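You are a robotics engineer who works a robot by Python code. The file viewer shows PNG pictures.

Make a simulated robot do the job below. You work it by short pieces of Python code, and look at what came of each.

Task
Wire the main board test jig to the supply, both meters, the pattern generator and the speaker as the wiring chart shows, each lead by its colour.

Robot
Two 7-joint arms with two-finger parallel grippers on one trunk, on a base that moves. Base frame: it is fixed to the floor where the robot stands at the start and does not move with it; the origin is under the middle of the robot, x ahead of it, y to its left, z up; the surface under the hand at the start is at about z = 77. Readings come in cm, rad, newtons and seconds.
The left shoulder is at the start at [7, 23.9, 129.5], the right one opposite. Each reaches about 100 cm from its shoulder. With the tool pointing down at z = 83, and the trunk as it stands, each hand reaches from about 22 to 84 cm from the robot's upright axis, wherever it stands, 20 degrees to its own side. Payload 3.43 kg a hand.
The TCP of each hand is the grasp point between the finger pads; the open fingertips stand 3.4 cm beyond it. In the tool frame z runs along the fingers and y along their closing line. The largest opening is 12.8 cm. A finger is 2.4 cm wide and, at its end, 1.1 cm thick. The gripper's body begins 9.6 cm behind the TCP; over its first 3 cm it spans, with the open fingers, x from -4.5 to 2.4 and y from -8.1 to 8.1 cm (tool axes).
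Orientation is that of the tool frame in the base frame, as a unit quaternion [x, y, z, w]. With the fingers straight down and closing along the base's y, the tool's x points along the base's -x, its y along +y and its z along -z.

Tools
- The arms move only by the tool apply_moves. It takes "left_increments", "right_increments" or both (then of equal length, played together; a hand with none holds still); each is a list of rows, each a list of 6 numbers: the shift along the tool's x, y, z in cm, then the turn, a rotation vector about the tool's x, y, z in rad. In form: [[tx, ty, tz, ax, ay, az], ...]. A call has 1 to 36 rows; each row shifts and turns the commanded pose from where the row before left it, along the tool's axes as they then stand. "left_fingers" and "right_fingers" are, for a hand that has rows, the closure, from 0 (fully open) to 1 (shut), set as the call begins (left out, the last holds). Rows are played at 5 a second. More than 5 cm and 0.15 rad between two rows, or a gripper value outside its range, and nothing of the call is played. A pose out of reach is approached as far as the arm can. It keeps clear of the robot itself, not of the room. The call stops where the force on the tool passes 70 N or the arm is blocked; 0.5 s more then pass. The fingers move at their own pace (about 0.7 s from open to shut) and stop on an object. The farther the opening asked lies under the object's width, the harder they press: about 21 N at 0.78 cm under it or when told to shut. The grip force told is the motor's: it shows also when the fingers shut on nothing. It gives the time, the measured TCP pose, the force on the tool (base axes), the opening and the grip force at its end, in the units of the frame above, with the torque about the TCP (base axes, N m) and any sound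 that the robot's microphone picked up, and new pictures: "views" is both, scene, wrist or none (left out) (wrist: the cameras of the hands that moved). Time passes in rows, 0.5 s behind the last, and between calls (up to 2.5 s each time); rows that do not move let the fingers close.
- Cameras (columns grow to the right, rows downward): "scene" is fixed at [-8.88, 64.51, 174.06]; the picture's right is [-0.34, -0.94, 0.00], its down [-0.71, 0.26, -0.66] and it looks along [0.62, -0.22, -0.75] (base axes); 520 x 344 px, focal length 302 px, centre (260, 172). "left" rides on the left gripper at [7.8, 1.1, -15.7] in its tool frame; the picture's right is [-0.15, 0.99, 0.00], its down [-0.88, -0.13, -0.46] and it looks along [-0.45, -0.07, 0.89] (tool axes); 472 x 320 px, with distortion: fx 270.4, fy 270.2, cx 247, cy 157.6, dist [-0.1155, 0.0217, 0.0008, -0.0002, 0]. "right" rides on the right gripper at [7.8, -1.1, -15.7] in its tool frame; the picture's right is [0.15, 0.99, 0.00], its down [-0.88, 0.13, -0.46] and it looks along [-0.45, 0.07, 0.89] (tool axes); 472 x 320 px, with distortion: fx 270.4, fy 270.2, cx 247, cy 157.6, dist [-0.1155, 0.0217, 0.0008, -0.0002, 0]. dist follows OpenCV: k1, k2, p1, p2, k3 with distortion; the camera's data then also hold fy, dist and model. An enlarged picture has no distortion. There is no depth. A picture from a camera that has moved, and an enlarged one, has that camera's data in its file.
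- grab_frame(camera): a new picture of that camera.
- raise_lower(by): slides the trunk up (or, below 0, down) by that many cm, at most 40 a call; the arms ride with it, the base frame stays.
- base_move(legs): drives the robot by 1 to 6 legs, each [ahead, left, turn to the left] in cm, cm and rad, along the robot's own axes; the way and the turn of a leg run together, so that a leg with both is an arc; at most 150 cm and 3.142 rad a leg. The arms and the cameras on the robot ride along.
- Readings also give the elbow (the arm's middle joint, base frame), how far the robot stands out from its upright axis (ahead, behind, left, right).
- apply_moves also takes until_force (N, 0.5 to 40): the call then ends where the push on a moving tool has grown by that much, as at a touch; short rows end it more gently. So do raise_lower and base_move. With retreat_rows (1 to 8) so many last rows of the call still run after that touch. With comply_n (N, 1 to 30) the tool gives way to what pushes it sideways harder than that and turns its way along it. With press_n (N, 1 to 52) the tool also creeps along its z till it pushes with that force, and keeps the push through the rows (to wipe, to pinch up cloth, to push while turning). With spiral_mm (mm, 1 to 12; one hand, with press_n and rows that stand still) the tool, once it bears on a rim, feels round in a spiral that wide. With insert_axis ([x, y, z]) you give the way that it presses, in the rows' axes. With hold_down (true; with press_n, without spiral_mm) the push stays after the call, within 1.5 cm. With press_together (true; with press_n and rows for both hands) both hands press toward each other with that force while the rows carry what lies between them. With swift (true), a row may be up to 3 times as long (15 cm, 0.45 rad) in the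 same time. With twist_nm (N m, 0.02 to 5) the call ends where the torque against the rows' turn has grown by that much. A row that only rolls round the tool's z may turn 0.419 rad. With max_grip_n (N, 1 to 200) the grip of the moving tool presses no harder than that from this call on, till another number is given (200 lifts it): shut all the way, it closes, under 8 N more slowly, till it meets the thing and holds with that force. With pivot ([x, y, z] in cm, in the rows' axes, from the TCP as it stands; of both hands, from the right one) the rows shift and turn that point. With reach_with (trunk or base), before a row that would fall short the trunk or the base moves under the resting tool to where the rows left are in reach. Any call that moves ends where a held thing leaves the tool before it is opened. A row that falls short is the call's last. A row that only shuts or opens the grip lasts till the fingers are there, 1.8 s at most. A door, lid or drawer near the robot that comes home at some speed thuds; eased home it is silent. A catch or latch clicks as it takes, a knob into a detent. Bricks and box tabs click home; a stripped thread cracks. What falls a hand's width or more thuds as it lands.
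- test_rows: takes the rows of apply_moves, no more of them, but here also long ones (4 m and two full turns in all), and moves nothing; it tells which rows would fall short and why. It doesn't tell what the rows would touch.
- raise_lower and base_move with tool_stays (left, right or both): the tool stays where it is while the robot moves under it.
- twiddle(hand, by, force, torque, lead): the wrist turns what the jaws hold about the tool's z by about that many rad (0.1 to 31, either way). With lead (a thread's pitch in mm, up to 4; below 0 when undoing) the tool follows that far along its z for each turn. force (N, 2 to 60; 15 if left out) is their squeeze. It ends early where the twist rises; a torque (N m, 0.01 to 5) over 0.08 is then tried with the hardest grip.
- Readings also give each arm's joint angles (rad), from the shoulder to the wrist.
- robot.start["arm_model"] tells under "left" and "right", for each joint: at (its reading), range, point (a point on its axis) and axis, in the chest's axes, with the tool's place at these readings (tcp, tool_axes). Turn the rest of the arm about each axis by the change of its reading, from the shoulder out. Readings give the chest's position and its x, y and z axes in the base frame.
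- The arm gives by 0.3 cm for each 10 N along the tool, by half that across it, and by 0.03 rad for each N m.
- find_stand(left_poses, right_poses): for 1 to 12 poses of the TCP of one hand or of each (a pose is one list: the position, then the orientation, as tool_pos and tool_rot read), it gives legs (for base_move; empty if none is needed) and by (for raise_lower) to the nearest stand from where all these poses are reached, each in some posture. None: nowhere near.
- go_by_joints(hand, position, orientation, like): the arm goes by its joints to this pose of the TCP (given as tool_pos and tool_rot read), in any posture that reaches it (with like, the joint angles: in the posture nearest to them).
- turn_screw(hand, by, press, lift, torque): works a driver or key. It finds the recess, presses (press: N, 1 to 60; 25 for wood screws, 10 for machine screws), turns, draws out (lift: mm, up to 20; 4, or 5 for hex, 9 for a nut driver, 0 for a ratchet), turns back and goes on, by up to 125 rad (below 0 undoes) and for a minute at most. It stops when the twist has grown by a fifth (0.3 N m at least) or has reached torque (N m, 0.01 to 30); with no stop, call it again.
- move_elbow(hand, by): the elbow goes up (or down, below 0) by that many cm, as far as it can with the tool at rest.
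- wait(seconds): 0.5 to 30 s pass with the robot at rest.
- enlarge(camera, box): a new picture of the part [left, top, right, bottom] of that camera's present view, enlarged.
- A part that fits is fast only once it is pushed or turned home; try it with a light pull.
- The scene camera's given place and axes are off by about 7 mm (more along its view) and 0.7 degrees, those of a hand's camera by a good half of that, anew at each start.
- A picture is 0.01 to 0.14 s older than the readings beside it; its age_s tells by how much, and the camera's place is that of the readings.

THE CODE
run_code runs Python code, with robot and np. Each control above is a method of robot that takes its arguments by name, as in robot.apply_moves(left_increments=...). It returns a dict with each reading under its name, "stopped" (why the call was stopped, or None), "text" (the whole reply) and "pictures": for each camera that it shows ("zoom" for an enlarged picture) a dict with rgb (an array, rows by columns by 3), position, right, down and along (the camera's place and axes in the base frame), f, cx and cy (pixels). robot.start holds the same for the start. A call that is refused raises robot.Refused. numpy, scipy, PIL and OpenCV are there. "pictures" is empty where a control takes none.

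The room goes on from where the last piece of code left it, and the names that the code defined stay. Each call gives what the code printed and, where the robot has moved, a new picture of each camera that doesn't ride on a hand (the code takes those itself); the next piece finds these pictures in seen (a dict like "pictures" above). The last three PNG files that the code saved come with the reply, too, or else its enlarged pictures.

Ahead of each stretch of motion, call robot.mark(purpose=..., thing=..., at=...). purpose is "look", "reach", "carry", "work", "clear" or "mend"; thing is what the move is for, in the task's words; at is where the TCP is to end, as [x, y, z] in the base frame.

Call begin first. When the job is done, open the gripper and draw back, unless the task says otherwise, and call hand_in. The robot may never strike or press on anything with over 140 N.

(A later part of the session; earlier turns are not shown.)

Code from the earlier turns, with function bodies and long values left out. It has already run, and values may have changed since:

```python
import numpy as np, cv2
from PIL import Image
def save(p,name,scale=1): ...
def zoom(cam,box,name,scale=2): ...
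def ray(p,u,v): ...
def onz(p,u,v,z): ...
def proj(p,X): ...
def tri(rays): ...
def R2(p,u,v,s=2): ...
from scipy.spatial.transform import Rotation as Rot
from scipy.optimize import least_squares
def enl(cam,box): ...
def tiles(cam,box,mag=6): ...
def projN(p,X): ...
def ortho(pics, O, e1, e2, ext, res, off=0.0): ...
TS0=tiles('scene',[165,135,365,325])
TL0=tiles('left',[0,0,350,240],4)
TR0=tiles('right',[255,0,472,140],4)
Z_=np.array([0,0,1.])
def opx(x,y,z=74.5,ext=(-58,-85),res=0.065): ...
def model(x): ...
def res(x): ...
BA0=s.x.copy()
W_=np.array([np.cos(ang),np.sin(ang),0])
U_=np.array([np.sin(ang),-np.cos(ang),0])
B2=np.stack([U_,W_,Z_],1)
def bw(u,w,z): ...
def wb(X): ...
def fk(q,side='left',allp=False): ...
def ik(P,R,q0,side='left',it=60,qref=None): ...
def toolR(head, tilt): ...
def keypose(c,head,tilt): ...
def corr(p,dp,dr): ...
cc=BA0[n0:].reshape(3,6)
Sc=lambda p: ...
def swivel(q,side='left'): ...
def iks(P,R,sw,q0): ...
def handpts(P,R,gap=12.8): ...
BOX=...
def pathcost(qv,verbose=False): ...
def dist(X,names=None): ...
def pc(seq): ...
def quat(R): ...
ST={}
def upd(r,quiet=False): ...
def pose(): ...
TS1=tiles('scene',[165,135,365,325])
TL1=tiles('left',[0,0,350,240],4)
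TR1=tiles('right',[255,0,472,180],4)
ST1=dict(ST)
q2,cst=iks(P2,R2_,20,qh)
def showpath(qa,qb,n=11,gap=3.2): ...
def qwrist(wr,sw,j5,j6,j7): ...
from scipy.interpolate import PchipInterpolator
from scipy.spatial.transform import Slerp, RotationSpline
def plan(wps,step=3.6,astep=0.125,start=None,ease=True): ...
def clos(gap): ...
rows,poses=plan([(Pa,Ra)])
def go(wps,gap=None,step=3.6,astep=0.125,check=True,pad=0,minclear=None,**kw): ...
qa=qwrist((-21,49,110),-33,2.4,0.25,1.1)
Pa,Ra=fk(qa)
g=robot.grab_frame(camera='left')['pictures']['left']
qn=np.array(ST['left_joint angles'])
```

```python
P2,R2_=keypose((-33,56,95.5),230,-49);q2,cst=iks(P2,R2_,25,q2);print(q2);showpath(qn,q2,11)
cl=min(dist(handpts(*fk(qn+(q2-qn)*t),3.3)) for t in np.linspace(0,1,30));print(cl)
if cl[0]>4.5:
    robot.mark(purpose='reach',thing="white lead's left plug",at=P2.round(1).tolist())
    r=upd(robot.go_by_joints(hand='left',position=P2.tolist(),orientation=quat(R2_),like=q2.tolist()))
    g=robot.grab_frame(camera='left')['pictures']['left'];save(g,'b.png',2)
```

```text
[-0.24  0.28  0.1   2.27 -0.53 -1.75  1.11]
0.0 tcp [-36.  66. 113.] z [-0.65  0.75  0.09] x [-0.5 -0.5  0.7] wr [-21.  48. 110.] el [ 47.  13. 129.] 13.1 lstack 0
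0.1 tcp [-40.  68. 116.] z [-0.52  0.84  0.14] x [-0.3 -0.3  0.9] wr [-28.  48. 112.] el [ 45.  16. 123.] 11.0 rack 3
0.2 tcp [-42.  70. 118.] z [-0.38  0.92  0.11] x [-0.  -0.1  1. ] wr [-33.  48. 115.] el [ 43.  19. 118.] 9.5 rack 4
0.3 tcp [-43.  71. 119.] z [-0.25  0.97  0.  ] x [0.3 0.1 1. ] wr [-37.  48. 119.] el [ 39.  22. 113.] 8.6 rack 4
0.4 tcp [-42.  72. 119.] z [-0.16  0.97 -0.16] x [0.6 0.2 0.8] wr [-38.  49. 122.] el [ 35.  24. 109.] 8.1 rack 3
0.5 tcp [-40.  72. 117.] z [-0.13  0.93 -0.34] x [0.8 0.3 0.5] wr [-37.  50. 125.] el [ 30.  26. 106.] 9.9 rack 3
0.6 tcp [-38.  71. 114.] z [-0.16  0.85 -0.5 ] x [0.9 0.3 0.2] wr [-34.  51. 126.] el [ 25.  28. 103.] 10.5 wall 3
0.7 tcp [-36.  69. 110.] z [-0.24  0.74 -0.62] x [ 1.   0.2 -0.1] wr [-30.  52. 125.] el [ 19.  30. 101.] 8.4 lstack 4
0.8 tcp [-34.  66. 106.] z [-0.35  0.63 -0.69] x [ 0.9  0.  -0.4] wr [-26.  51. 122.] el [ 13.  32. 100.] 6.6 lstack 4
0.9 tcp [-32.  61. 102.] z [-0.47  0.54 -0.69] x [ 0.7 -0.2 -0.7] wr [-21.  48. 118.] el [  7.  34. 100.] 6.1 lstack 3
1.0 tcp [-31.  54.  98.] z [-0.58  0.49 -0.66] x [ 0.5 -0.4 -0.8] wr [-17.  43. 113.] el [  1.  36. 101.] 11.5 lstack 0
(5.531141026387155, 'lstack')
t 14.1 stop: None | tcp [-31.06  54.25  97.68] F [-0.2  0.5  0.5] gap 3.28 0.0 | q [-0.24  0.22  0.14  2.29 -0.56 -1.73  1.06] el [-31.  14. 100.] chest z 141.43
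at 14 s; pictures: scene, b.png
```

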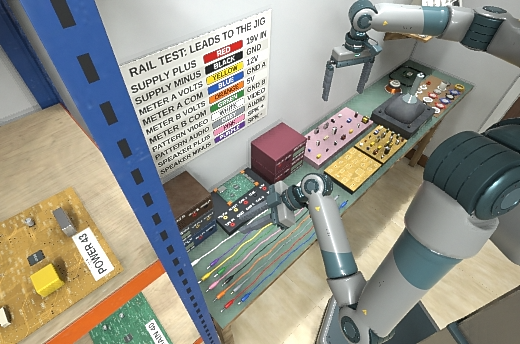

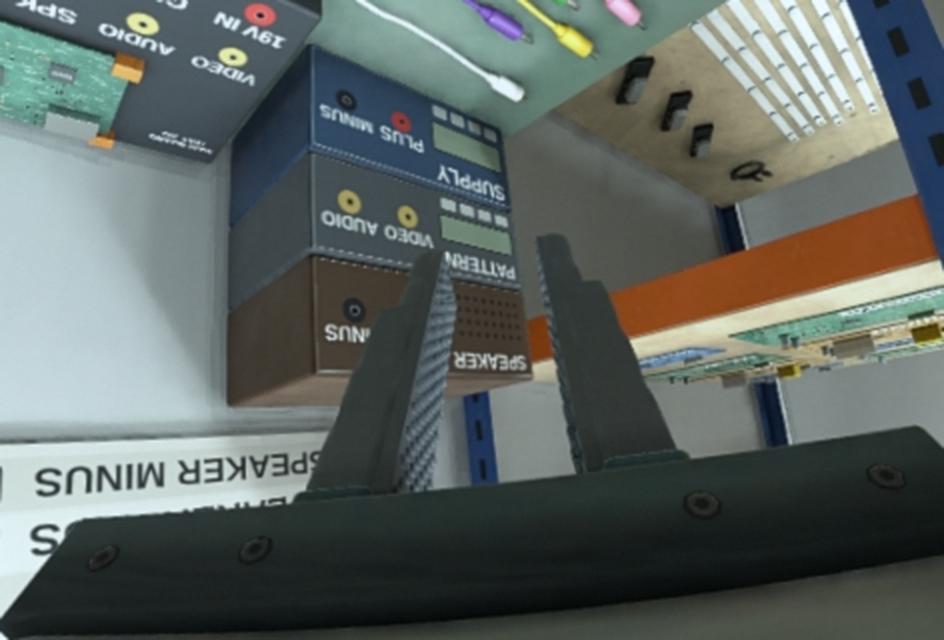

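```python
from scipy.ndimage import map_coordinates, gaussian_filter
from scipy.optimize import minimize
CAL={'scene':np.zeros(6),'left':np.zeros(6),'right':np.zeros(6)}
def camM(p): return np.stack([p['right'],p['down'],p['along']],1)
def fix(p,cam,cal=None):
    c=CAL[cam] if cal is None else cal
    M=camM(p);u_,s_,vt=np.linalg.svd(M);M=u_@vt
    M2=M@Rot.from_rotvec(c[3:]).as_matrix();q=dict(p)
    q['position']=p['position']+M@c[:3];q['right'],q['down'],q['along']=M2.T
    return q
for cam,p,i in(('scene',TS0[0],0),('left',TL0[0],1),('right',TR0[0],2)):
    CAL[cam]=np.r_[camM(p).T@cc[i,:3],camM(p).T@cc[i,3:]]
SOCK={k:v for k,v in model(BA0).items() if k[0]!='P'}
def sockaxes(k): return (U_,-W_) if k[0]=='J' else (U_,-Z_)
def findsock(pics,cam,k,rad=0.7,X0=None):
    X0=SOCK[k] if X0 is None else X0;e1,e2=sockaxes(k);res=0.025;h=1.1+rad
    pp=[fix(p,cam) for p in pics]
    im=ortho(pp,X0,e1,e2,(-h,h,-h,h),res)
    if (im.sum(2)==0).mean()>0.15: return None
    g=gaussian_filter(im.astype(float),(1.2,1.2,0))
    rr_=np.arange(0.15,1.0,0.04)/res;th=np.linspace(0,2*np.pi,36,endpoint=False)
    dx=rr_[:,None]*np.cos(th);dy=rr_[:,None]*np.sin(th)
    def cost(c):
        v=np.stack([map_coordinates(g[...,i],[c[1]+dy,c[0]+dx],order=1,mode='nearest') for i in range(3)],-1)
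        d=np.diff(v,axis=0);return -(d.mean(1)**2).sum()/((d**2).mean(1).sum()+3.0)
    c0=h/res;gr=np.arange(-rad,rad+.01,0.1)/res
    cs=[(cost((c0+a,c0+b)),c0+a,c0+b) for a in gr for b in gr];cs.sort()
    s=minimize(cost,cs[0][1:],method='Nelder-Mead',options=dict(xatol=0.05,fatol=1e-4,initial_simplex=np.array(cs[0][1:])+np.array([[0,0],[2,0],[0,2]])))
    X=X0+(s.x[0]*res-h)*e1+(s.x[1]*res-h)*e2
    d=X-pp[0]['position'];d/=np.linalg.norm(d)
    vis=im.copy();cv2.circle(vis,(int(round(s.x[0])),int(round(s.x[1]))),2,(0,255,0),-1)
    return dict(k=k,cam=cam,pos=pics[0]['position'].copy(),M=camM(pics[0]),dc=camM(pp[0]).T@d,score=-s.fun,vis=vis,X=X)
def near(cam,X,mag=6,g=None):
    W,H=(520,344) if cam=='scene' else (472,320)
    if g is None: g=robot.grab_frame(camera=cam)['pictures'][cam]
    u,v=proj(fix(g,cam),X);w,h=W/mag,H/mag
    if not(0<u<W and 0<v<H) or (X-g['position'])@g['along']<1: return None
    x=min(max(u-w/2,0),W-w);y=min(max(v-h/2,0),H-h)
    return enl(cam,[x,y,x+w,y+h])
def sheet(items,name,n=10,sz=110):
    ims=[]
    for o in items:
        v=cv2.resize(o['vis'],(sz,sz));cv2.putText(v,f"{o.get('view','')}{o['k']} {o['score']:.2f}",(1,10),0,0.35,(255,255,0));ims.append(v)
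    while len(ims)%n: ims.append(np.zeros((sz,sz,3),np.uint8))
    Image.fromarray(np.vstack([np.hstack(ims[i:i+n]) for i in range(0,len(ims),n)])).save(name)
TL2=tiles('left',[60,0,340,175],4)
OBS=[]
for view,(cam,T) in enumerate([('scene',TS1),('left',TL0),('left',TL1),('right',TR0),('right',TR1),('left',TL2)]):
    for k in SOCK:
        o=findsock(T,cam,k)
        if o and o['score']>0.3: o['view']=view;OBS.append(o)
sheet(OBS,'a.png');print(len(OBS))
```

```text
83
at 14 s; pictures: a.png
```

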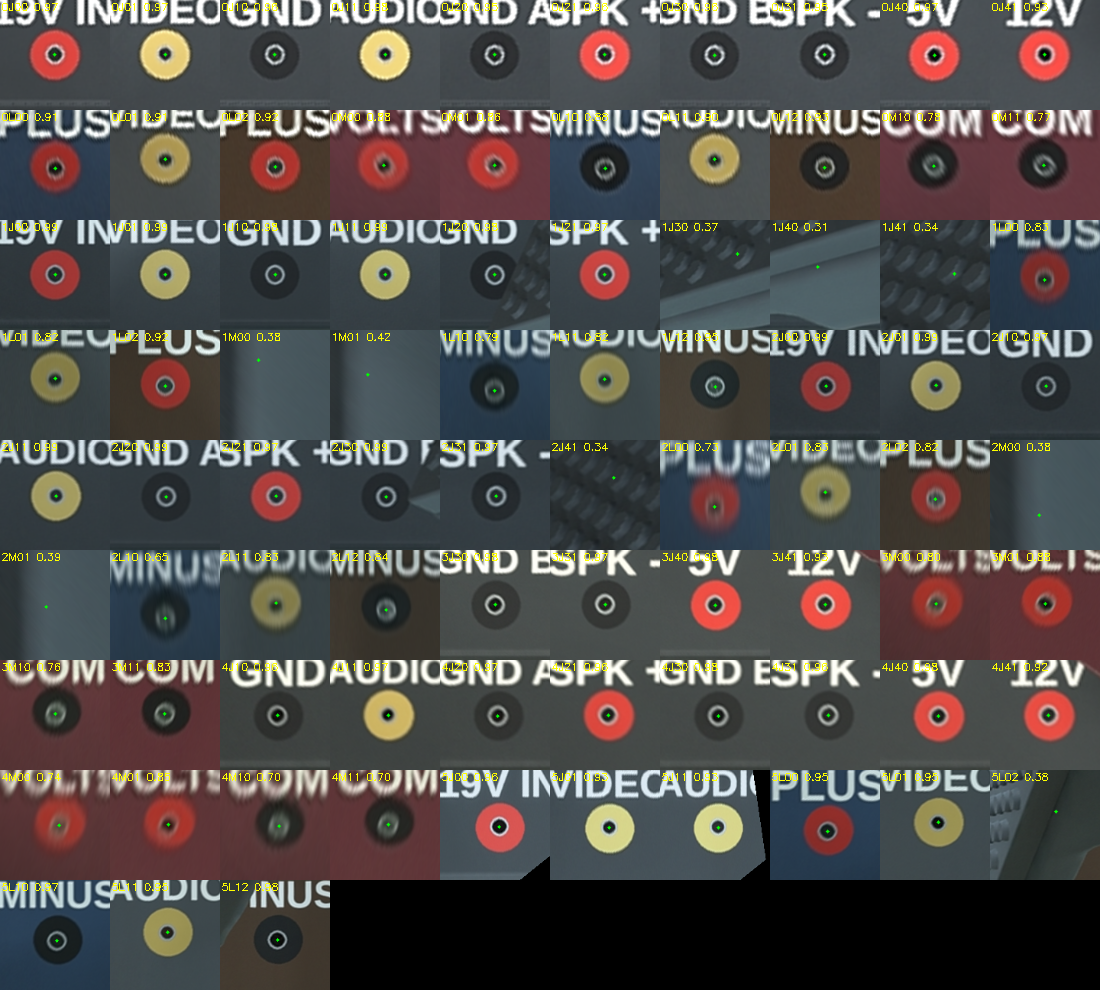

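```python
OBS=[o for o in OBS if o['score']>0.6]
SK=list(SOCK)
EXTRA=[]
def bundle(verbose=True):
    views=sorted({o['view'] for o in OBS if o['cam']!='scene'});vi={v:i for i,v in enumerate(views)}
    cams=['scene','left','right']
    ki=np.array([SK.index(o['k']) for o in OBS]);ci=np.array([cams.index(o['cam']) for o in OBS]);vv=np.array([vi.get(o['view'],-1) if o['cam']!='scene' else -1 for o in OBS])
    pos=np.array([o['pos'] for o in OBS]);Ms=Rot.from_matrix(np.array([o['M'] for o in OBS])).as_matrix();dc=np.array([o['dc'] for o in OBS]);sc=np.array([o['score'] for o in OBS])
    def res(x):
        S_=x[:60].reshape(20,3);c=x[60:78].reshape(3,6);pv=np.r_[x[78:].reshape(-1,6),np.zeros((1,6))]
        cc_=c[ci]+pv[vv]
        M=Ms@Rot.from_rotvec(cc_[:,3:]).as_matrix();O=pos+np.einsum('nij,nj->ni',Ms,cc_[:,:3])
        d=np.einsum('nij,nj->ni',M,dc);d/=np.linalg.norm(d,axis=1)[:,None]
        e=np.cross(S_[ki]-O,d);sig=np.where(sc>0.9,0.015,0.03)
        Sb=wb(S_);J=Sb[[i for i,k in enumerate(SK) if k[0]=='J']]
        pr=[(J[:,2]-J[:,2].mean())/0.01]
        return np.r_[(e/sig[:,None]).ravel(),(c[0]/([.5]*3+[.008]*3)),(c[1:]/([.28]*3+[.0045]*3)).ravel(),(pv[:-1]/([.03]*3+[.0008]*3)).ravel(),np.concatenate(pr)]
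    x0=np.r_[np.array([SOCK[k] for k in SK]).ravel(),np.concatenate([CAL[c] for c in cams]),np.zeros(6*len(views))]
    s=least_squares(res,x0,x_scale='jac',loss='soft_l1',f_scale=2)
    for i,k in enumerate(SK): SOCK[k]=s.x[3*i:3*i+3]
    for i,c in enumerate(cams): CAL[c]=s.x[60+6*i:66+6*i]
    if verbose:
        sd=np.sqrt(np.diag(np.linalg.inv(s.jac.T@s.jac)))
        print('cost',round(s.cost,1),'n',len(OBS))
        print(' '.join(f"{k}{wb(SOCK[k]).round(2)}"+('\n' if i%5==4 else '') for i,k in enumerate(SK)));print('sd',sd[:3],sd[30:33],sd[66:72].round(4))
        for c in cams: print(c,CAL[c][:3].round(3),(CAL[c][3:]*1000).round(1))
    return s
np.set_printoptions(precision=3)
s=bundle()
```

```text
cost 12.7 n 74
J00[-28.19  67.3   77.33] J01[-28.19  71.47  77.32] J10[-23.02  67.3   77.33] J11[-23.02  71.47  77.32] J20[-17.84  67.3   77.33]
 J21[-17.84  71.48  77.33] J30[-12.66  67.3   77.32] J31[-12.66  71.48  77.33] J40[-7.48 67.3  77.32] J41[-7.48 71.48 77.33]
 L00[-40.24  70.51  78.11] L01[-40.24  70.53  85.82] L02[-40.24  70.51  93.03] M00[-0.02 70.51 78.13] M01[-0.02 70.47 86.62]
 L10[-35.66  70.5   78.12] L11[-35.66  70.53  85.82] L12[-35.65  70.51  93.03] M10[ 4.56 70.5  78.15] M11[ 4.55 70.47 86.61]

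sd [0.091 0.125 0.228] [0.091 0.149 0.223] [0.138 0.176 0.121 0.002 0.002 0.002]
scene [-0.112 -0.526 -1.321] [  1.5   7.4 -12.5]
left [-0.223 -0.104  0.423] [-3.6  3.3  1.8]
right [ 0.122  0.034 -0.033] [2.8 6.5 1.5]
at 14 s; pictures: none, as the robot has not moved
```

```python
def topview(pics,cam,u0,u1,w0,w1,z,res=0.02,grid=1.0,lab=True):
    im=ortho([fix(p,cam) for p in pics],[0,0,z],U_,-W_,(u0,u1,-w1,-w0),res).copy()
    if grid:
        for u in np.arange(np.ceil(u0/grid)*grid,u1,grid):
            for w in np.arange(np.ceil(w0/grid)*grid,w1,grid):
                cv2.drawMarker(im,(int(round((u-u0)/res)),int(round((w1-w)/res))),(255,0,255),cv2.MARKER_CROSS,5,1)
            if lab: cv2.putText(im,f'{u:g}',(int((u-u0)/res)-12,10),0,0.35,(255,255,0))
        if lab:
            for w in np.arange(np.ceil(w0/grid)*grid,w1,grid): cv2.putText(im,f'{w:g}',(0,int((w1-w)/res)+4),0,0.35,(255,255,0))
    return im
ims=[topview(T,c_,-50.5,-38.5,56,67.5,75.0,0.022) for T,c_ in((TL0,'left'),(TL2,'left'),(TS1,'scene'),(TL1,'left'))]
Image.fromarray(np.vstack([np.hstack(ims[:2]),np.hstack(ims[2:])])).save('a.png')
ims=[topview(T,c_,3,15,54,65.5,75.0,0.022) for T,c_ in((TL0,'left'),(TR0,'right'),(TS1,'scene'),(TR1,'right'))]
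Image.fromarray(np.vstack([np.hstack(ims[:2]),np.hstack(ims[2:])])).save('b.png')
```

```text
at 14 s; pictures: a.png, b.png
```

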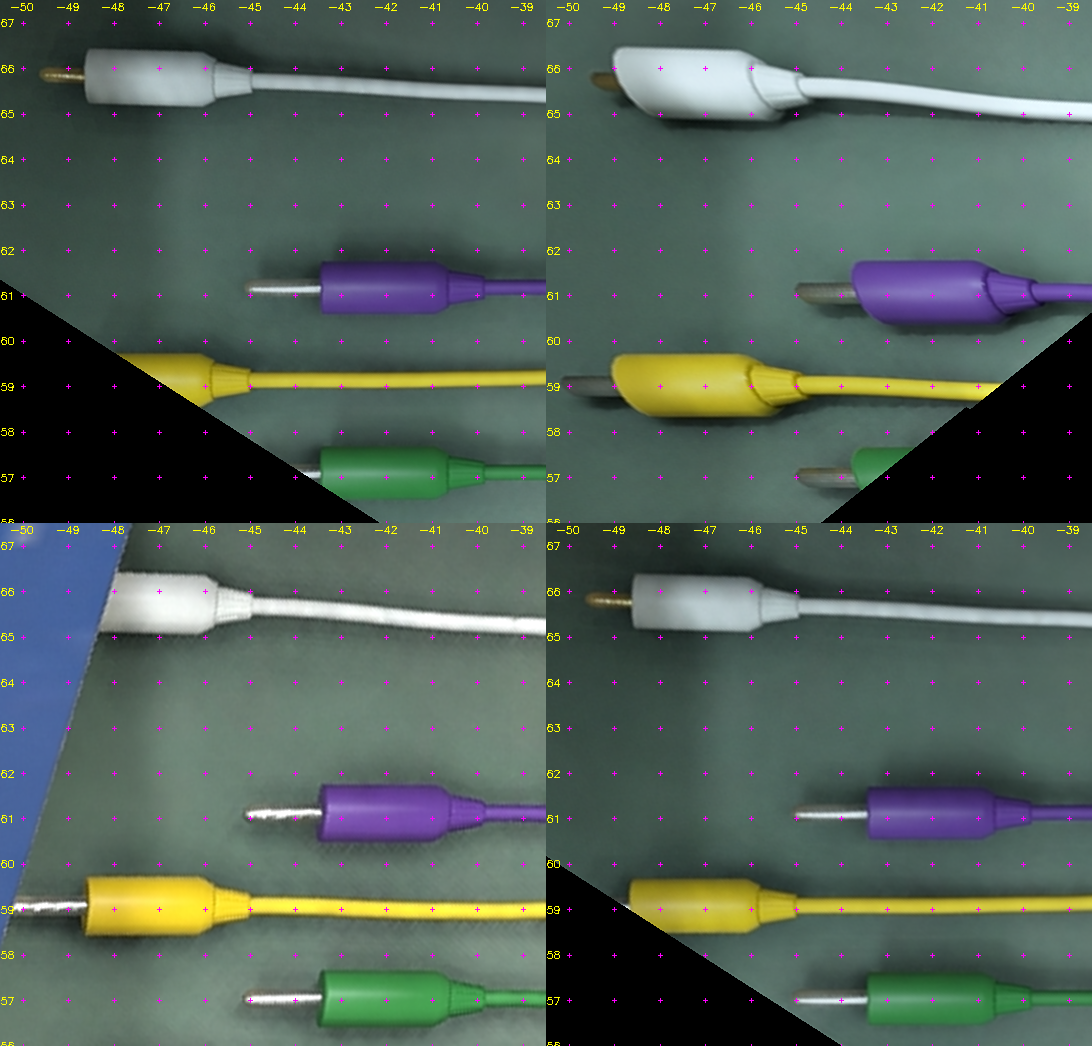

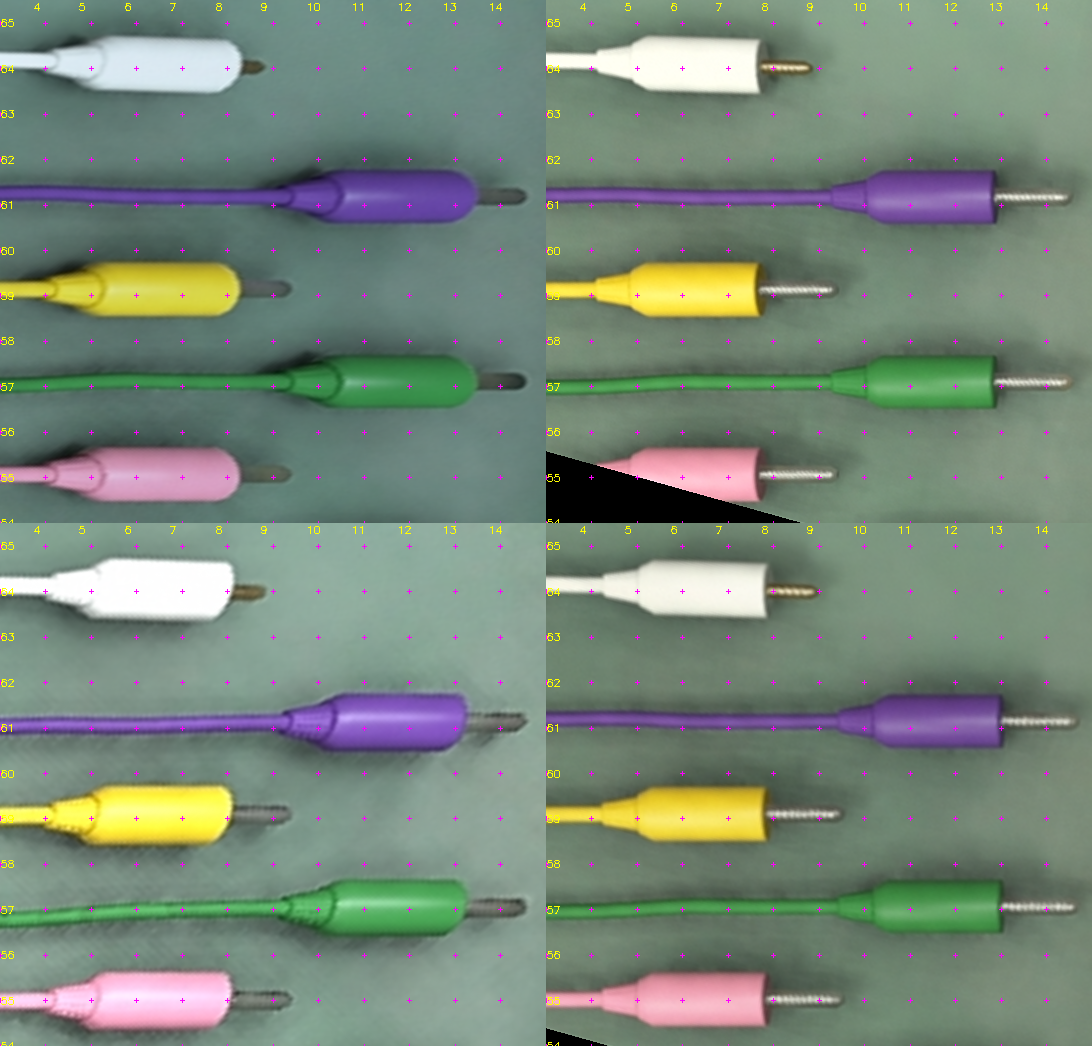

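```python
ZT=74.43
def hdir(h): h=np.radians(h); return np.cos(h)*W_-np.sin(h)*U_
def grasp(face,hp,th,cam,s,yaw=0,dz=0.08):
    C=bw(face[0],face[1],ZT+dz)-s*hdir(hp);f=hdir(hp+yaw);t=np.radians(th)
    R=toolR(hp+yaw,th) if cam=='top' else toolR(hp+yaw+180,-th)
    return C+1.2*(np.cos(t)*f+np.sin(t)*Z_)-3.4*R[:,2],R
BOX['lstack']=((-52.3,-32.3),(70.5,87),(74,96.9));BOX['meters']=((-2,16.6),(70.5,87),(74,91.4));BOX['jig']=((-31,-3.5),(65.6,86),(74,77.3))
Pg,Rg=grasp((-48.58,65.82),88.2,45,'bottom',2.0,yaw=-24)
print(wb(Pg),dist(handpts(Pg,Rg,3.2),['lstack','jig','rack']))
robot.mark(purpose='reach',thing="white lead's left plug",at=Pg.round(1).tolist())
r=go([(Pg+bw(4,-4,10),Rg),(Pg+bw(1.2,-0.9,3.0),Rg)],minclear=1.0)
TL3=tiles('left',[150,40,350,170],4)
g=robot.grab_frame(camera='left')['pictures']['left'];save(g,'b.png',2)
Image.fromarray(topview(TL3,'left',-52,-40,58,70,75.0,0.02)).save('a.png')
```

```text
[-45.18   65.08   77.763] (1.1231897814705718, 'lstack')
t 16.8 stop: None | tcp [-43.91  64.11  80.53] F [ 0.1 -0.4  0. ] gap 3.28 0.0 | q [-0.05  0.3   0.32  1.51 -0.45 -1.32  1.32] el [-31.  23. 101.] chest z 141.29
   > left joints allow a turn about the tool's z of: [5.411, -5.061]
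   rows 8 clear 2.0 lstack err [ 0.07 -0.07 -0.23] 0.35 swivel 26
at 17 s; pictures: scene, b.png, a.png
```

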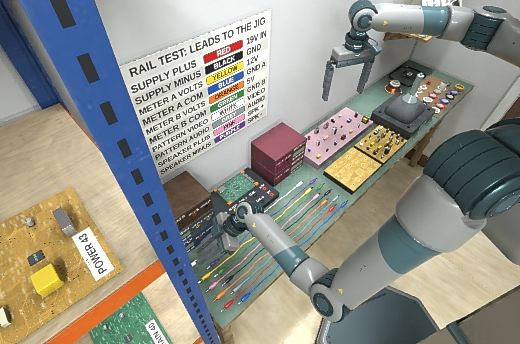

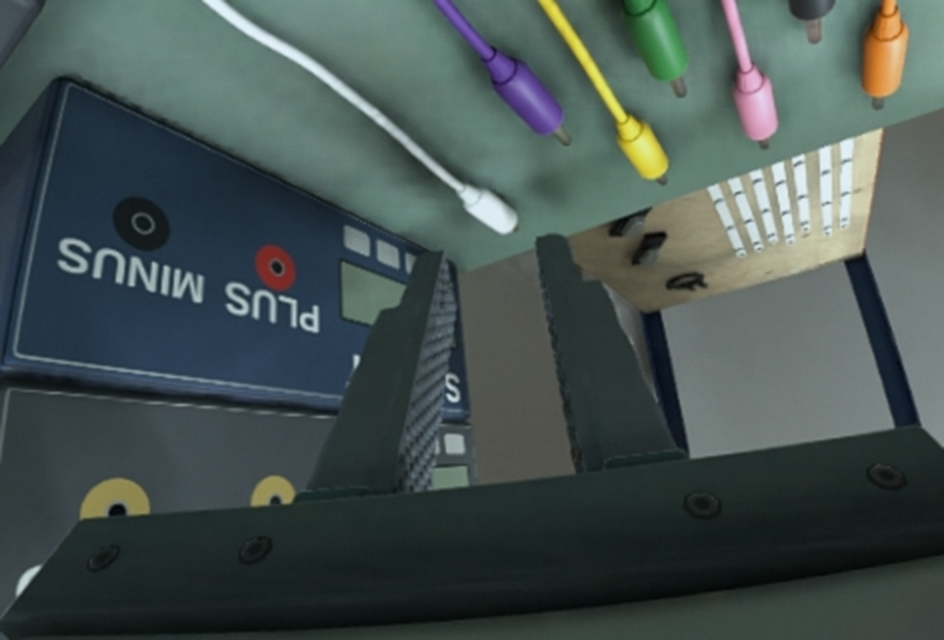

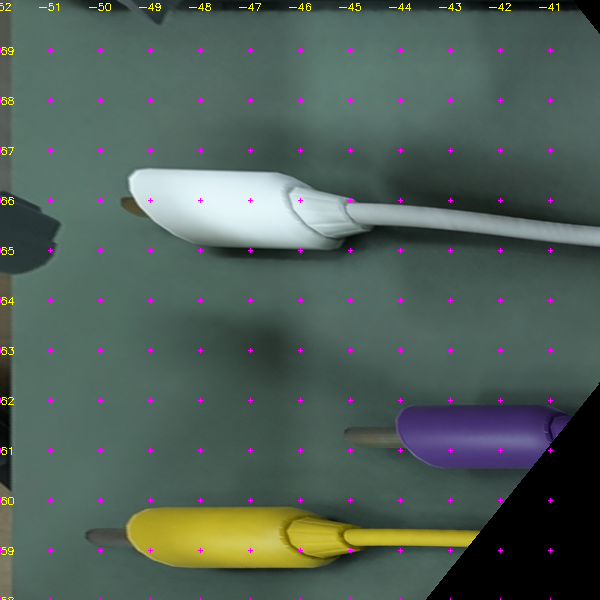

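```python
VIEW=[10]
def look(keys,cam='left',mag=5,rad=0.5,show=True,thr=0.75):
    g=robot.grab_frame(camera=cam)['pictures'][cam];VIEW[0]+=1;got=[]
    for k in keys:
        p=near(cam,SOCK[k],mag,g)
        if p is None: continue
        o=findsock([p],cam,k,rad)
        if o is None: continue
        o['view']=VIEW[0];got.append(o)
        if o['score']>thr: OBS.append(o)
        print(k,round(o['score'],2),wb(o['X']-SOCK[k]).round(2),end=' | ')
    print()
    if got and show: sheet(got,'s.png',n=min(len(got),8))
    return g
look(['L00','L10']);bundle()
Pg,Rg=grasp((-48.58,65.87),88.2,45,'bottom',2.0,yaw=-24)
r=go([(Pg+bw(0,0,0.5),Rg)],step=1.5)
P,R=pose();dn=R.T@(-Z_)
r=upd(robot.apply_moves(left_increments=[[*(dn*0.08),0,0,0]]*14,until_force=2.5))
P,R=pose();print('corner z',(P+R@[1.2,0,3.4])[2])
save(near('left',P+3*R[:,2],3),'a.png',2)
```

```text
L00 0.93 [-0.06  0.    0.02] | L10 0.97 [-0.11  0.    0.01] | 
cost 14.2 n 76
J00[-28.32  67.31  77.13] J01[-28.33  71.5   77.13] J10[-23.13  67.31  77.13] J11[-23.14  71.5   77.13] J20[-17.94  67.31  77.13]
 J21[-17.94  71.51  77.13] J30[-12.75  67.32  77.13] J31[-12.75  71.52  77.13] J40[-7.55 67.32 77.13] J41[-7.56 71.52 77.13]
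 L00[-40.41  70.51  77.93] L01[-40.41  70.52  85.67] L02[-40.41  70.49  92.92] M00[-0.07 70.55 77.94] M01[-0.07 70.51 86.45]
 L10[-35.82  70.51  77.94] L11[-35.81  70.53  85.66] L12[-35.81  70.5   92.9 ] M10[ 4.52 70.55 77.95] M11[ 4.52 70.51 86.45]

sd [0.087 0.104 0.189] [0.082 0.117 0.187] [0.117 0.154 0.114 0.001 0.002 0.002]
scene [-0.063 -0.391 -1.568] [  1.5   6.3 -12.8]
left [-0.136 -0.258  0.403] [-4.4  4.4  1.4]
right [0.11  0.008 0.003] [2.5 6.7 0.9]
t 17.9 stop: None | tcp [-45.11  65.38  78.49] F [-0.5  0.2 -0.7] gap 3.28 0.0 | q [-0.02  0.32  0.32  1.4  -0.46 -1.23  1.35] el [-31.  24. 101.] chest z 141.29
   > left joints allow a turn about the tool's z of: [5.411, -5.236]
   rows 3 clear 1.0 lstack err [0.07 0.25 0.23] 0.44 swivel 26
t 21.1 stop: None | tcp [-45.22  65.35  77.41] F [ 0.3  0.3 -0.6] gap 3.28 0.2 | q [-0.01  0.32  0.32  1.36 -0.47 -1.2   1.36] el [-31.  25. 101.] chest z 141.29
   > left joints allow a turn about the tool's z of: [5.411, -5.236]
corner z 74.16450067165246
at 21 s; pictures: scene, s.png, a.png
```

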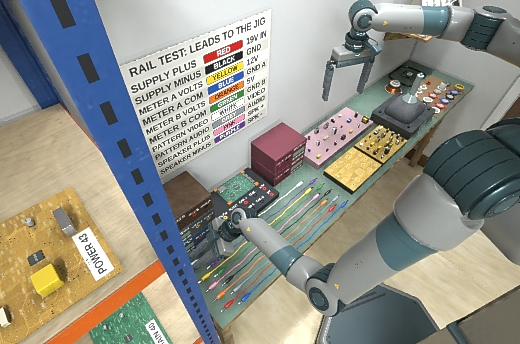

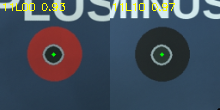

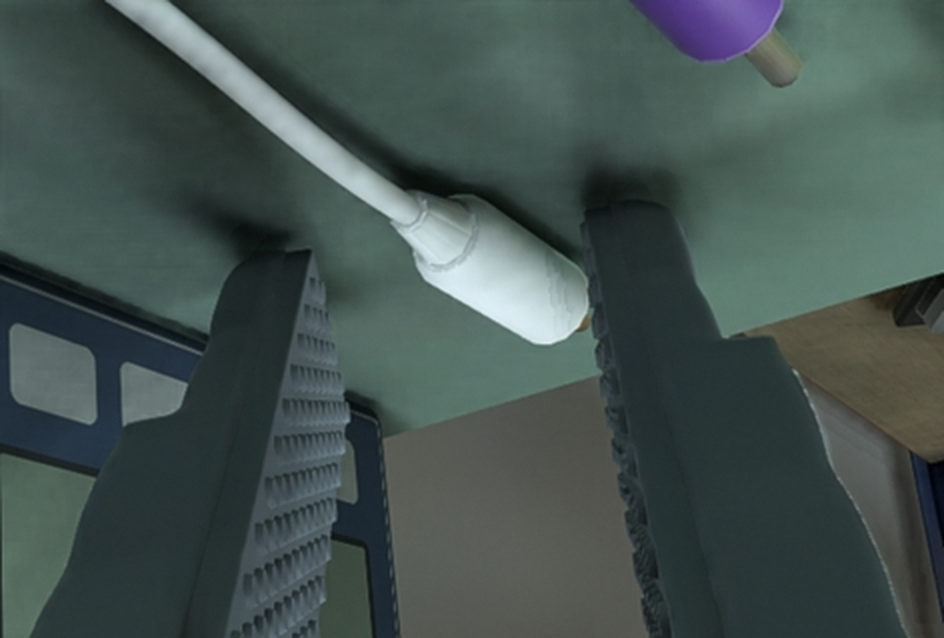

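```python
def orth(M): u_,s_,vt=np.linalg.svd(M);return u_@vt
Rt=Rot.from_quat(ST1['left_tool_rot']).as_matrix();Pt=np.array(ST1['left_tool_pos'])
print(Rt.T@(TL1[0]['position']-Pt), Rt.T@camM(TL1[0]))
Rt0=Rot.from_quat(robot.start['left_tool_rot']).as_matrix();print(Rt0.T@(TL0[0]['position']-robot.start['left_tool_pos']), Rt0.T@camM(TL0[0]))
g=robot.grab_frame(camera='left')['pictures']['left'];P,R=pose();print(R.T@(g['position']-P),R.T@camM(g))
TCp=Rt0.T@(TL0[0]['position']-robot.start['left_tool_pos']);TCR=orth(Rt0.T@camM(TL0[0]))
def toolof(p): R=orth(camM(p))@TCR.T;return p['position']-R@TCp,R
print(wb(toolof(TL3[0])[0]),wb(toolof(g)[0]),wb(P))
def overlay(p,cam,lines,name,scale=2):
    q=fix(p,cam);im=np.array(Image.fromarray(p['rgb']).resize((p['rgb'].shape[1]*scale,p['rgb'].shape[0]*scale),Image.LANCZOS))
    for pts,col in lines:
        uv=np.array([(proj(q,X)+.5)*scale-.5 for X in pts])
        if len(uv)==1: cv2.drawMarker(im,tuple(int(round(a)) for a in uv[0]),col,cv2.MARKER_CROSS,9,1)
        else: cv2.polylines(im,[np.round(uv*16).astype(np.int32)],False,col,1,cv2.LINE_AA,4)
    if name: Image.fromarray(im).save(name)
    return im
def fingerlines(P,R,gap):
    L=[]
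    for sg in(-1,1):
        y=sg*gap/2;y2=sg*(gap/2+1.1)
        L.append(([P+R@v for v in[(1.2,y,0),(1.2,y,3.4),(-1.2,y,3.4),(-1.2,y,0)]],(255,255,0)));L.append(([P+R@v for v in[(1.2,y,3.4),(1.2,y2,3.4),(1.2,y2,0)]],(255,255,0)))
    return L
def pluglines(F,a,rca=False,col=(255,0,0)):
    r_=0.61 if rca else 0.575;e1=np.cross(a,[0.3,0.5,0.8]);e1/=np.linalg.norm(e1);e2=np.cross(a,e1);th=np.linspace(0,2*np.pi,25)
    circ=lambda s,rr:[F-s*a+rr*(np.cos(t)*e1+np.sin(t)*e2) for t in th]
    return [(circ(0,r_),col),(circ(2.55,r_),col),(circ(2.85,0.39),col),(circ(3.67,0.23),col),([F+a*(1.05 if rca else 1.6)],(0,255,0)),([F,F-3.67*a],col)]
P,R=toolof(g);p=near('left',P+3*R[:,2],3)
overlay(p,'left',fingerlines(P,R,3.28)+pluglines(bw(-48.75,65.87,74.82),hdir(88.2),True),'a.png');pass
```

```text
[  7.812   1.018 -15.806] [[-0.147 -0.881 -0.45 ]
 [ 0.989 -0.131 -0.068]
 [ 0.001 -0.455  0.89 ]]
[  7.792   1.148 -15.777] [[-0.147 -0.879 -0.453]
 [ 0.989 -0.131 -0.067]
 [ 0.    -0.458  0.889]]
[  7.735   1.051 -15.797] [[-0.145 -0.881 -0.451]
 [ 0.99  -0.128 -0.066]
 [ 0.001 -0.456  0.89 ]]
[-43.948  64.188  80.565] [-45.201  65.433  77.44 ] [-45.22   65.353  77.41 ]
at 21 s; pictures: a.png
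```

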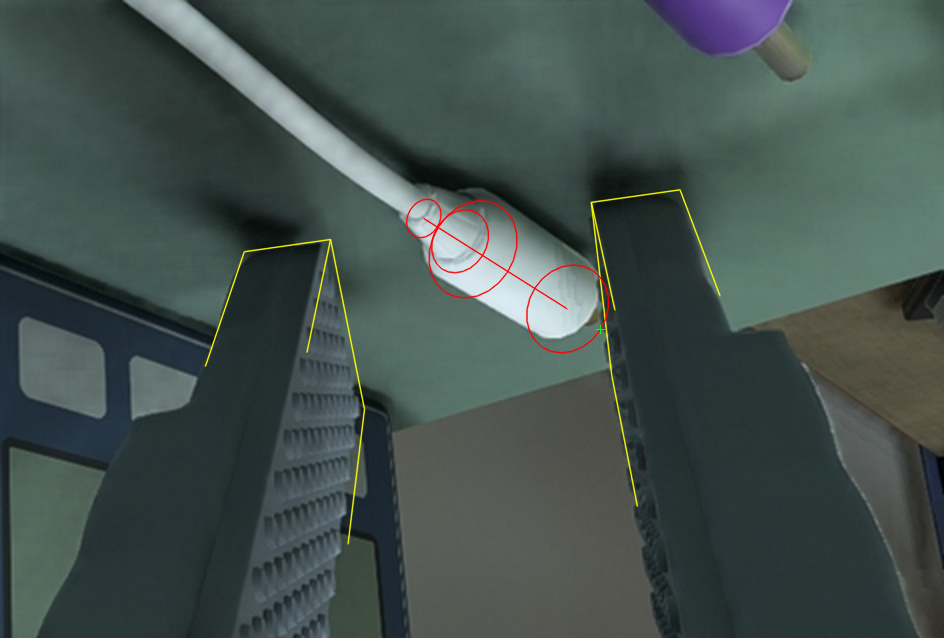

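```python
P,R=pose();dn=R.T@(-Z_);side=R.T@bw(0,-0.15,0)
rows=[[*(dn*0.07+side/2),0,0,0]]*2+[[*(dn*0.07),0,0,0]]*8
r=upd(robot.apply_moves(left_increments=rows,until_force=2.5))
P,R=pose();print('corner z',(P+R@[1.2,0,3.4])[2], wb(R[:,1]))
p=near('left',P+3*R[:,2],3);P,R=toolof(p);print('corner z',(P+R@[1.2,0,3.4])[2])
save(p,'a.png',2)
```

```text
t 22.6 stop: stopped in row 5 (left hand): the force on the tool changed by as much as was asked; the commanded pose now lies on the row's line, as far along as the tool got | tcp [-45.14  65.29  77.23] F [-0.3 -0.1  2.1] gap 3.28 0.5 | q [-0.01  0.31  0.32  1.36 -0.47 -1.2   1.37] el [-31.  25. 101.] chest z 141.29
   > left joints allow a turn about the tool's z of: [5.411, -5.236]
   > stopped in row 5 (left hand): the force on the tool changed by as much as was asked; the commanded pose now lies on the row's line, as far along as the tool got
corner z 73.98443503172417 [-0.437 -0.899 -0.003]
corner z 74.04250410197747
at 23 s; pictures: scene, a.png
```

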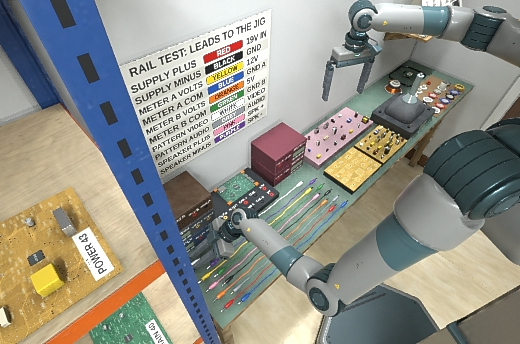

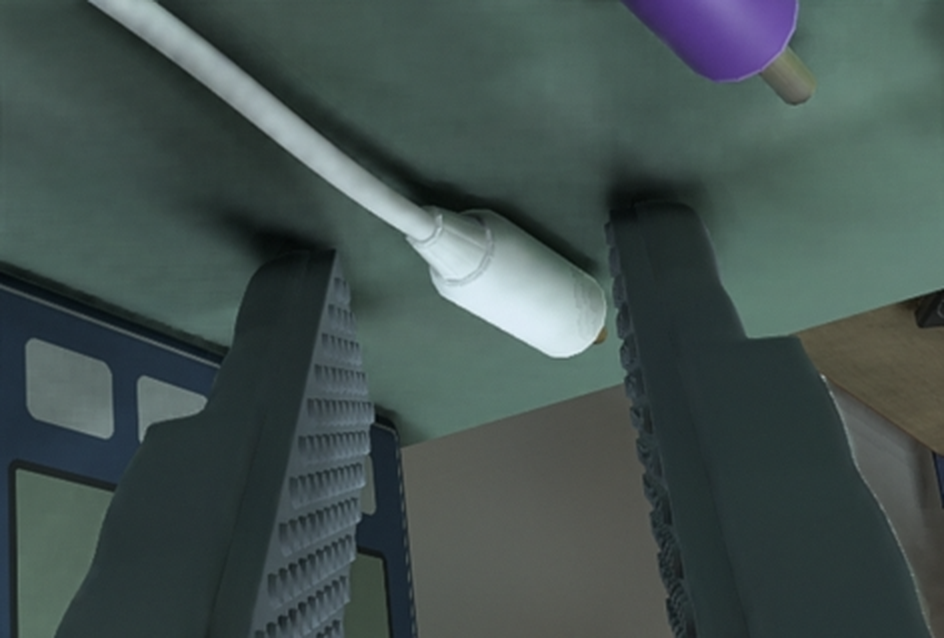

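```python
ZT=74.0;ZP=74.59
TCp=np.array([7.78,1.09,-15.79])
def bundle(verbose=True):
    views=sorted({o['view'] for o in OBS if o['cam']!='scene'});vi={v:i for i,v in enumerate(views)}
    cams=['scene','left','right']
    ki=np.array([SK.index(o['k']) for o in OBS]);ci=np.array([cams.index(o['cam']) for o in OBS]);vv=np.array([vi.get(o['view'],-1) if o['cam']!='scene' else -1 for o in OBS])
    pos=np.array([o['pos'] for o in OBS]);Ms=Rot.from_matrix(np.array([o['M'] for o in OBS])).as_matrix();dc=np.array([o['dc'] for o in OBS]);sc=np.array([o['score'] for o in OBS])
    lever=-TCR.T@TCp;Ji=[i for i,k in enumerate(SK) if k[0]=='J']
    def res(x):
        S_=x[:60].reshape(20,3);c=x[60:78].reshape(3,6);pv=np.r_[x[78:].reshape(-1,6),np.zeros((1,6))]
        pv2=np.c_[pv[:,:3]-np.cross(pv[:,3:],lever),pv[:,3:]]
        cc_=c[ci]+pv2[vv]
        M=Ms@Rot.from_rotvec(cc_[:,3:]).as_matrix();O=pos+np.einsum('nij,nj->ni',Ms,cc_[:,:3])
        d=np.einsum('nij,nj->ni',M,dc);d/=np.linalg.norm(d,axis=1)[:,None]
        e=np.cross(S_[ki]-O,d);sig=np.where(sc>0.9,0.015,0.03)
        J=S_[Ji]
        return np.r_[(e/sig[:,None]).ravel(),(c[0]/([.5,.5,1.]+[.008]*3)),(c[1:]/([.28]*3+[.0045]*3)).ravel(),(pv[:-1]/([.05]*3+[.002]*3)).ravel(),(J[:,2]-J[:,2].mean())/0.01,(J[:,2].mean()-76.95)/0.05]
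    x0=np.r_[np.array([SOCK[k] for k in SK]).ravel(),np.concatenate([CAL[c] for c in cams]),np.zeros(6*len(views))]
    s=least_squares(res,x0,x_scale='jac',loss='soft_l1',f_scale=2)
    for i,k in enumerate(SK): SOCK[k]=s.x[3*i:3*i+3]
    for i,c in enumerate(cams): CAL[c]=s.x[60+6*i:66+6*i]
    print('cost',round(s.cost,1),'n',len(OBS),'left',CAL['left'][:3].round(2),(CAL['left'][3:]*1000).round(1),' '.join(f"{k}{wb(SOCK[k]).round(2)}" for k in (SK if verbose else ['J00','J41','L01','M11'])))
    return s
s=bundle()
ims=[topview(T,c_,-51,-39,60,68,ZP,0.022) for T,c_ in(([p],'left'),(TL3,'left'),(TS1,'scene'),(TL0,'left'))]
Image.fromarray(np.vstack([np.hstack(ims[:2]),np.hstack(ims[2:])])).save('a.png')
P,R=toolof(p);print('C',wb(P+R@[1.2,0,3.4]))
```

```text
cost 9.9 n 76 left [-0.03 -0.34  0.4 ] [-4.2  3.6  1.7] J00[-28.4   67.31  76.96] J01[-28.4   71.52  76.96] J10[-23.19  67.32  76.96] J11[-23.19  71.52  76.96] J20[-17.99  67.32  76.96] J21[-17.99  71.52  76.96] J30[-12.78  67.32  76.96] J31[-12.78  71.53  76.96] J40[-7.57 67.32 76.96] J41[-7.57 71.53 76.96] L00[-40.53  70.53  77.78] L01[-40.52  70.54  85.54] L02[-40.52  70.51  92.82] M00[-0.07 70.55 77.77] M01[-0.07 70.51 86.32] L10[-35.92  70.53  77.78] L11[-35.91  70.54  85.54] L12[-35.9   70.52  92.8 ] M10[ 4.54 70.55 77.77] M11[ 4.53 70.51 86.31]
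C [-46.751  65.819  74.025]
at 23 s; pictures: a.png
```

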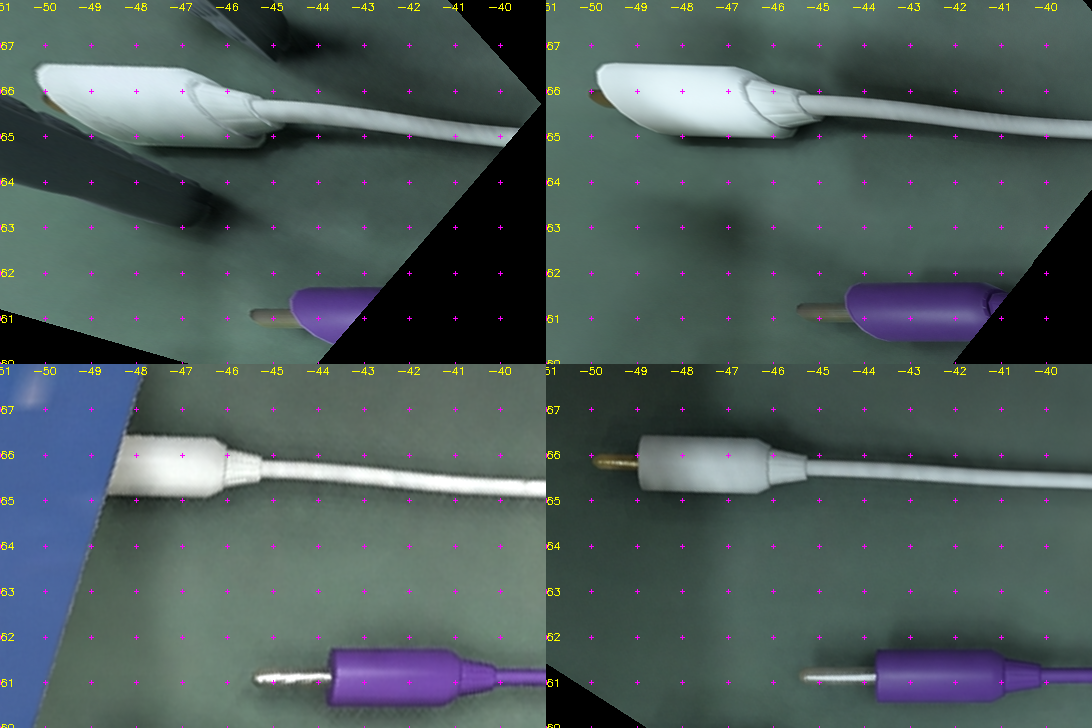

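```python
P,R=pose();d=R.T@bw(-0.2,0,0.1)
r=upd(robot.apply_moves(left_increments=[[*d,0,0,0]]+[[0]*6]*4,left_fingers=1.0))
p=near('left',P+3*R[:,2],4);P,R=toolof(p);print('C',wb(P+R@[1.2,0,3.4]))
def nominal(th,cam,s,h=0.52):
    # plug face centre and axis in the tool frame
    R=toolR(0,th) if cam=='top' else toolR(180,-th);t=np.radians(th)
    C=-1.2*(np.cos(t)*W_+np.sin(t)*Z_)+3.4*R[:,2]
    return R.T@(C+s*W_+h*Z_),R.T@W_
F,a=nominal(45,'bottom',2.0);print(F,a)
overlay(p,'left',fingerlines(P,R,ST['left_finger_gap'])+pluglines(P+R@F,R@a,True),'a.png');save(p,'b.png',2)
```

```text
t 23.7 stop: None | tcp [-45.37  65.08  77.34] F [-0.1  0.6 -0.4] gap 1.05 21.4 | q [-0.01  0.32  0.32  1.36 -0.47 -1.2   1.36] el [-31.  24. 101.] chest z 141.29
   > left joints allow a turn about the tool's z of: [5.411, -5.236]
C [-46.849  65.838  74.164]
[-0.582  0.     4.447] [-0.707  0.     0.707]
at 24 s; pictures: scene, a.png, b.png
```

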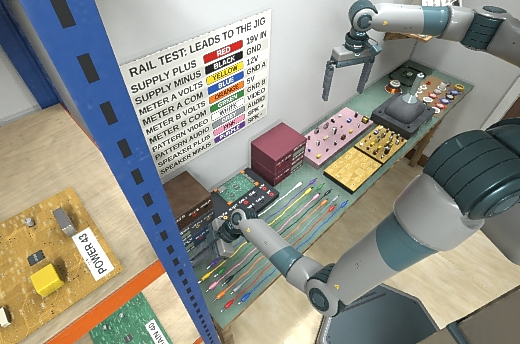

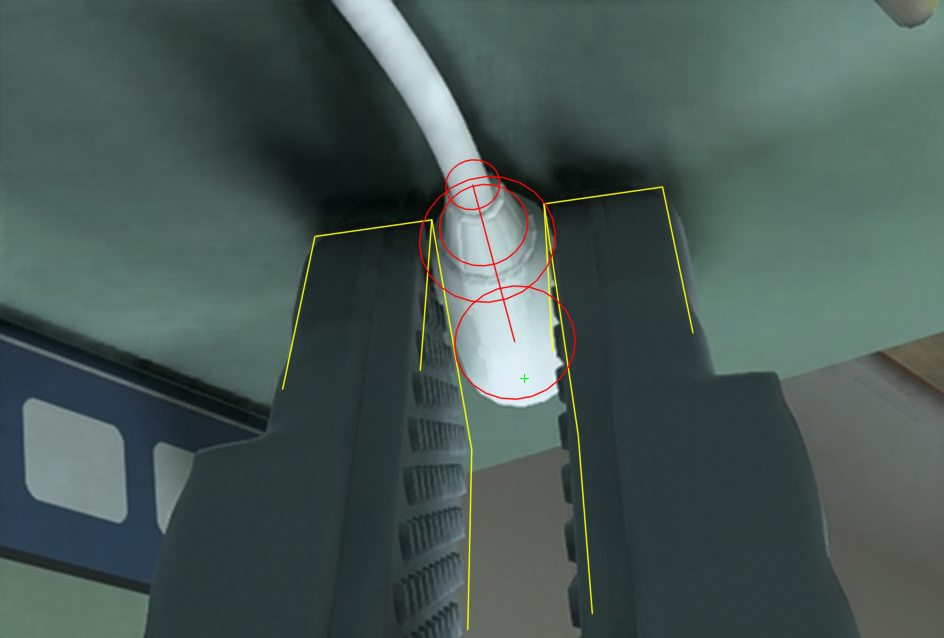

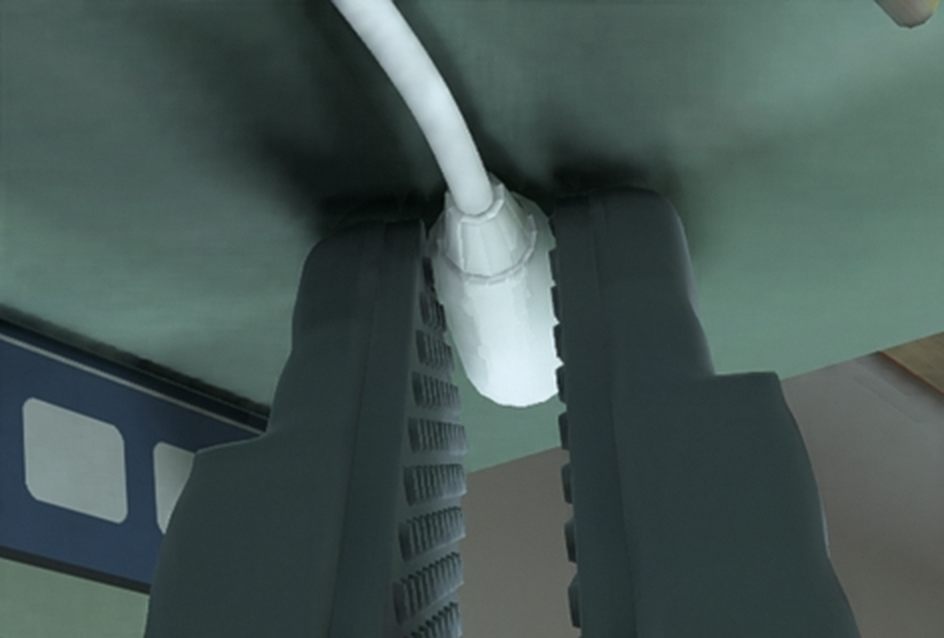

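```python
HELD={}
def sockdir(k): return -Z_ if k[0]=='J' else W_
def inspose(k,Rn,stand):
    F,a=HELD['F'],HELD['a'];n=sockdir(k);b=Rn@a;v=np.cross(b,n)
    R=Rot.from_rotvec(v/max(np.linalg.norm(v),1e-9)*np.arctan2(np.linalg.norm(v),b@n)).as_matrix()@Rn
    return SOCK[k]-stand*n-R@F,R
F,a=nominal(45,'bottom',2.25,0.48);HELD.update(F=F,a=a,rca=True)
Rn=toolR(180,-45);Pi,Ri=inspose('L01',Rn,2.5)
robot.mark(purpose='carry',thing='white lead to pattern VIDEO',at=inspose('L01',Rn,0)[0].round(1).tolist())
P,R=pose()
r=go([(P+bw(0.3,-1.0,2.5),R),(Pi+bw(-1.5,-1.5,-2),toolR(205,-45)),(Pi,Ri)],minclear=0.8)
g=look(['L01','L11','L00','L10','L02','L12'])
P,R=toolof(g);p=near('left',P+3*R[:,2],4,g)
overlay(p,'left',pluglines(P+R@F,R@a,True)+[([SOCK['L01']],(0,255,255))],'a.png')
ps=near('scene',P+R@F,6);overlay(ps,'scene',pluglines(P+R@F,R@a,True)+[([SOCK['L01']],(0,255,255))],'b.png');pass
```

```text
t 26.6 stop: None | tcp [-40.58  64.33  88.42] F [ 0.3 -0.  -0.3] gap 1.05 20.6 | q [-0.56  0.8   0.22  1.83  0.29 -0.68  0.76] el [-53.  17. 115.] chest z 141.29
   > left joints allow a turn about the tool's z of: [5.061, -5.411]
   rows 11 clear 2.0 lstack err [-0.06  0.1   0.1 ] 0.12 swivel 79
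L01 0.63 [ 0.05 -0.    0.13] | L11 0.99 [ 0.04 -0.    0.14] | L00 0.97 [ 0.07 -0.    0.16] | L10 0.74 [ 0.05 -0.    0.16] | L02 0.59 [0.08 0.   0.1 ] | L12 0.19 [0.49 0.   0.39] |
at 27 s; pictures: scene, s.png, a.png, b.png
```

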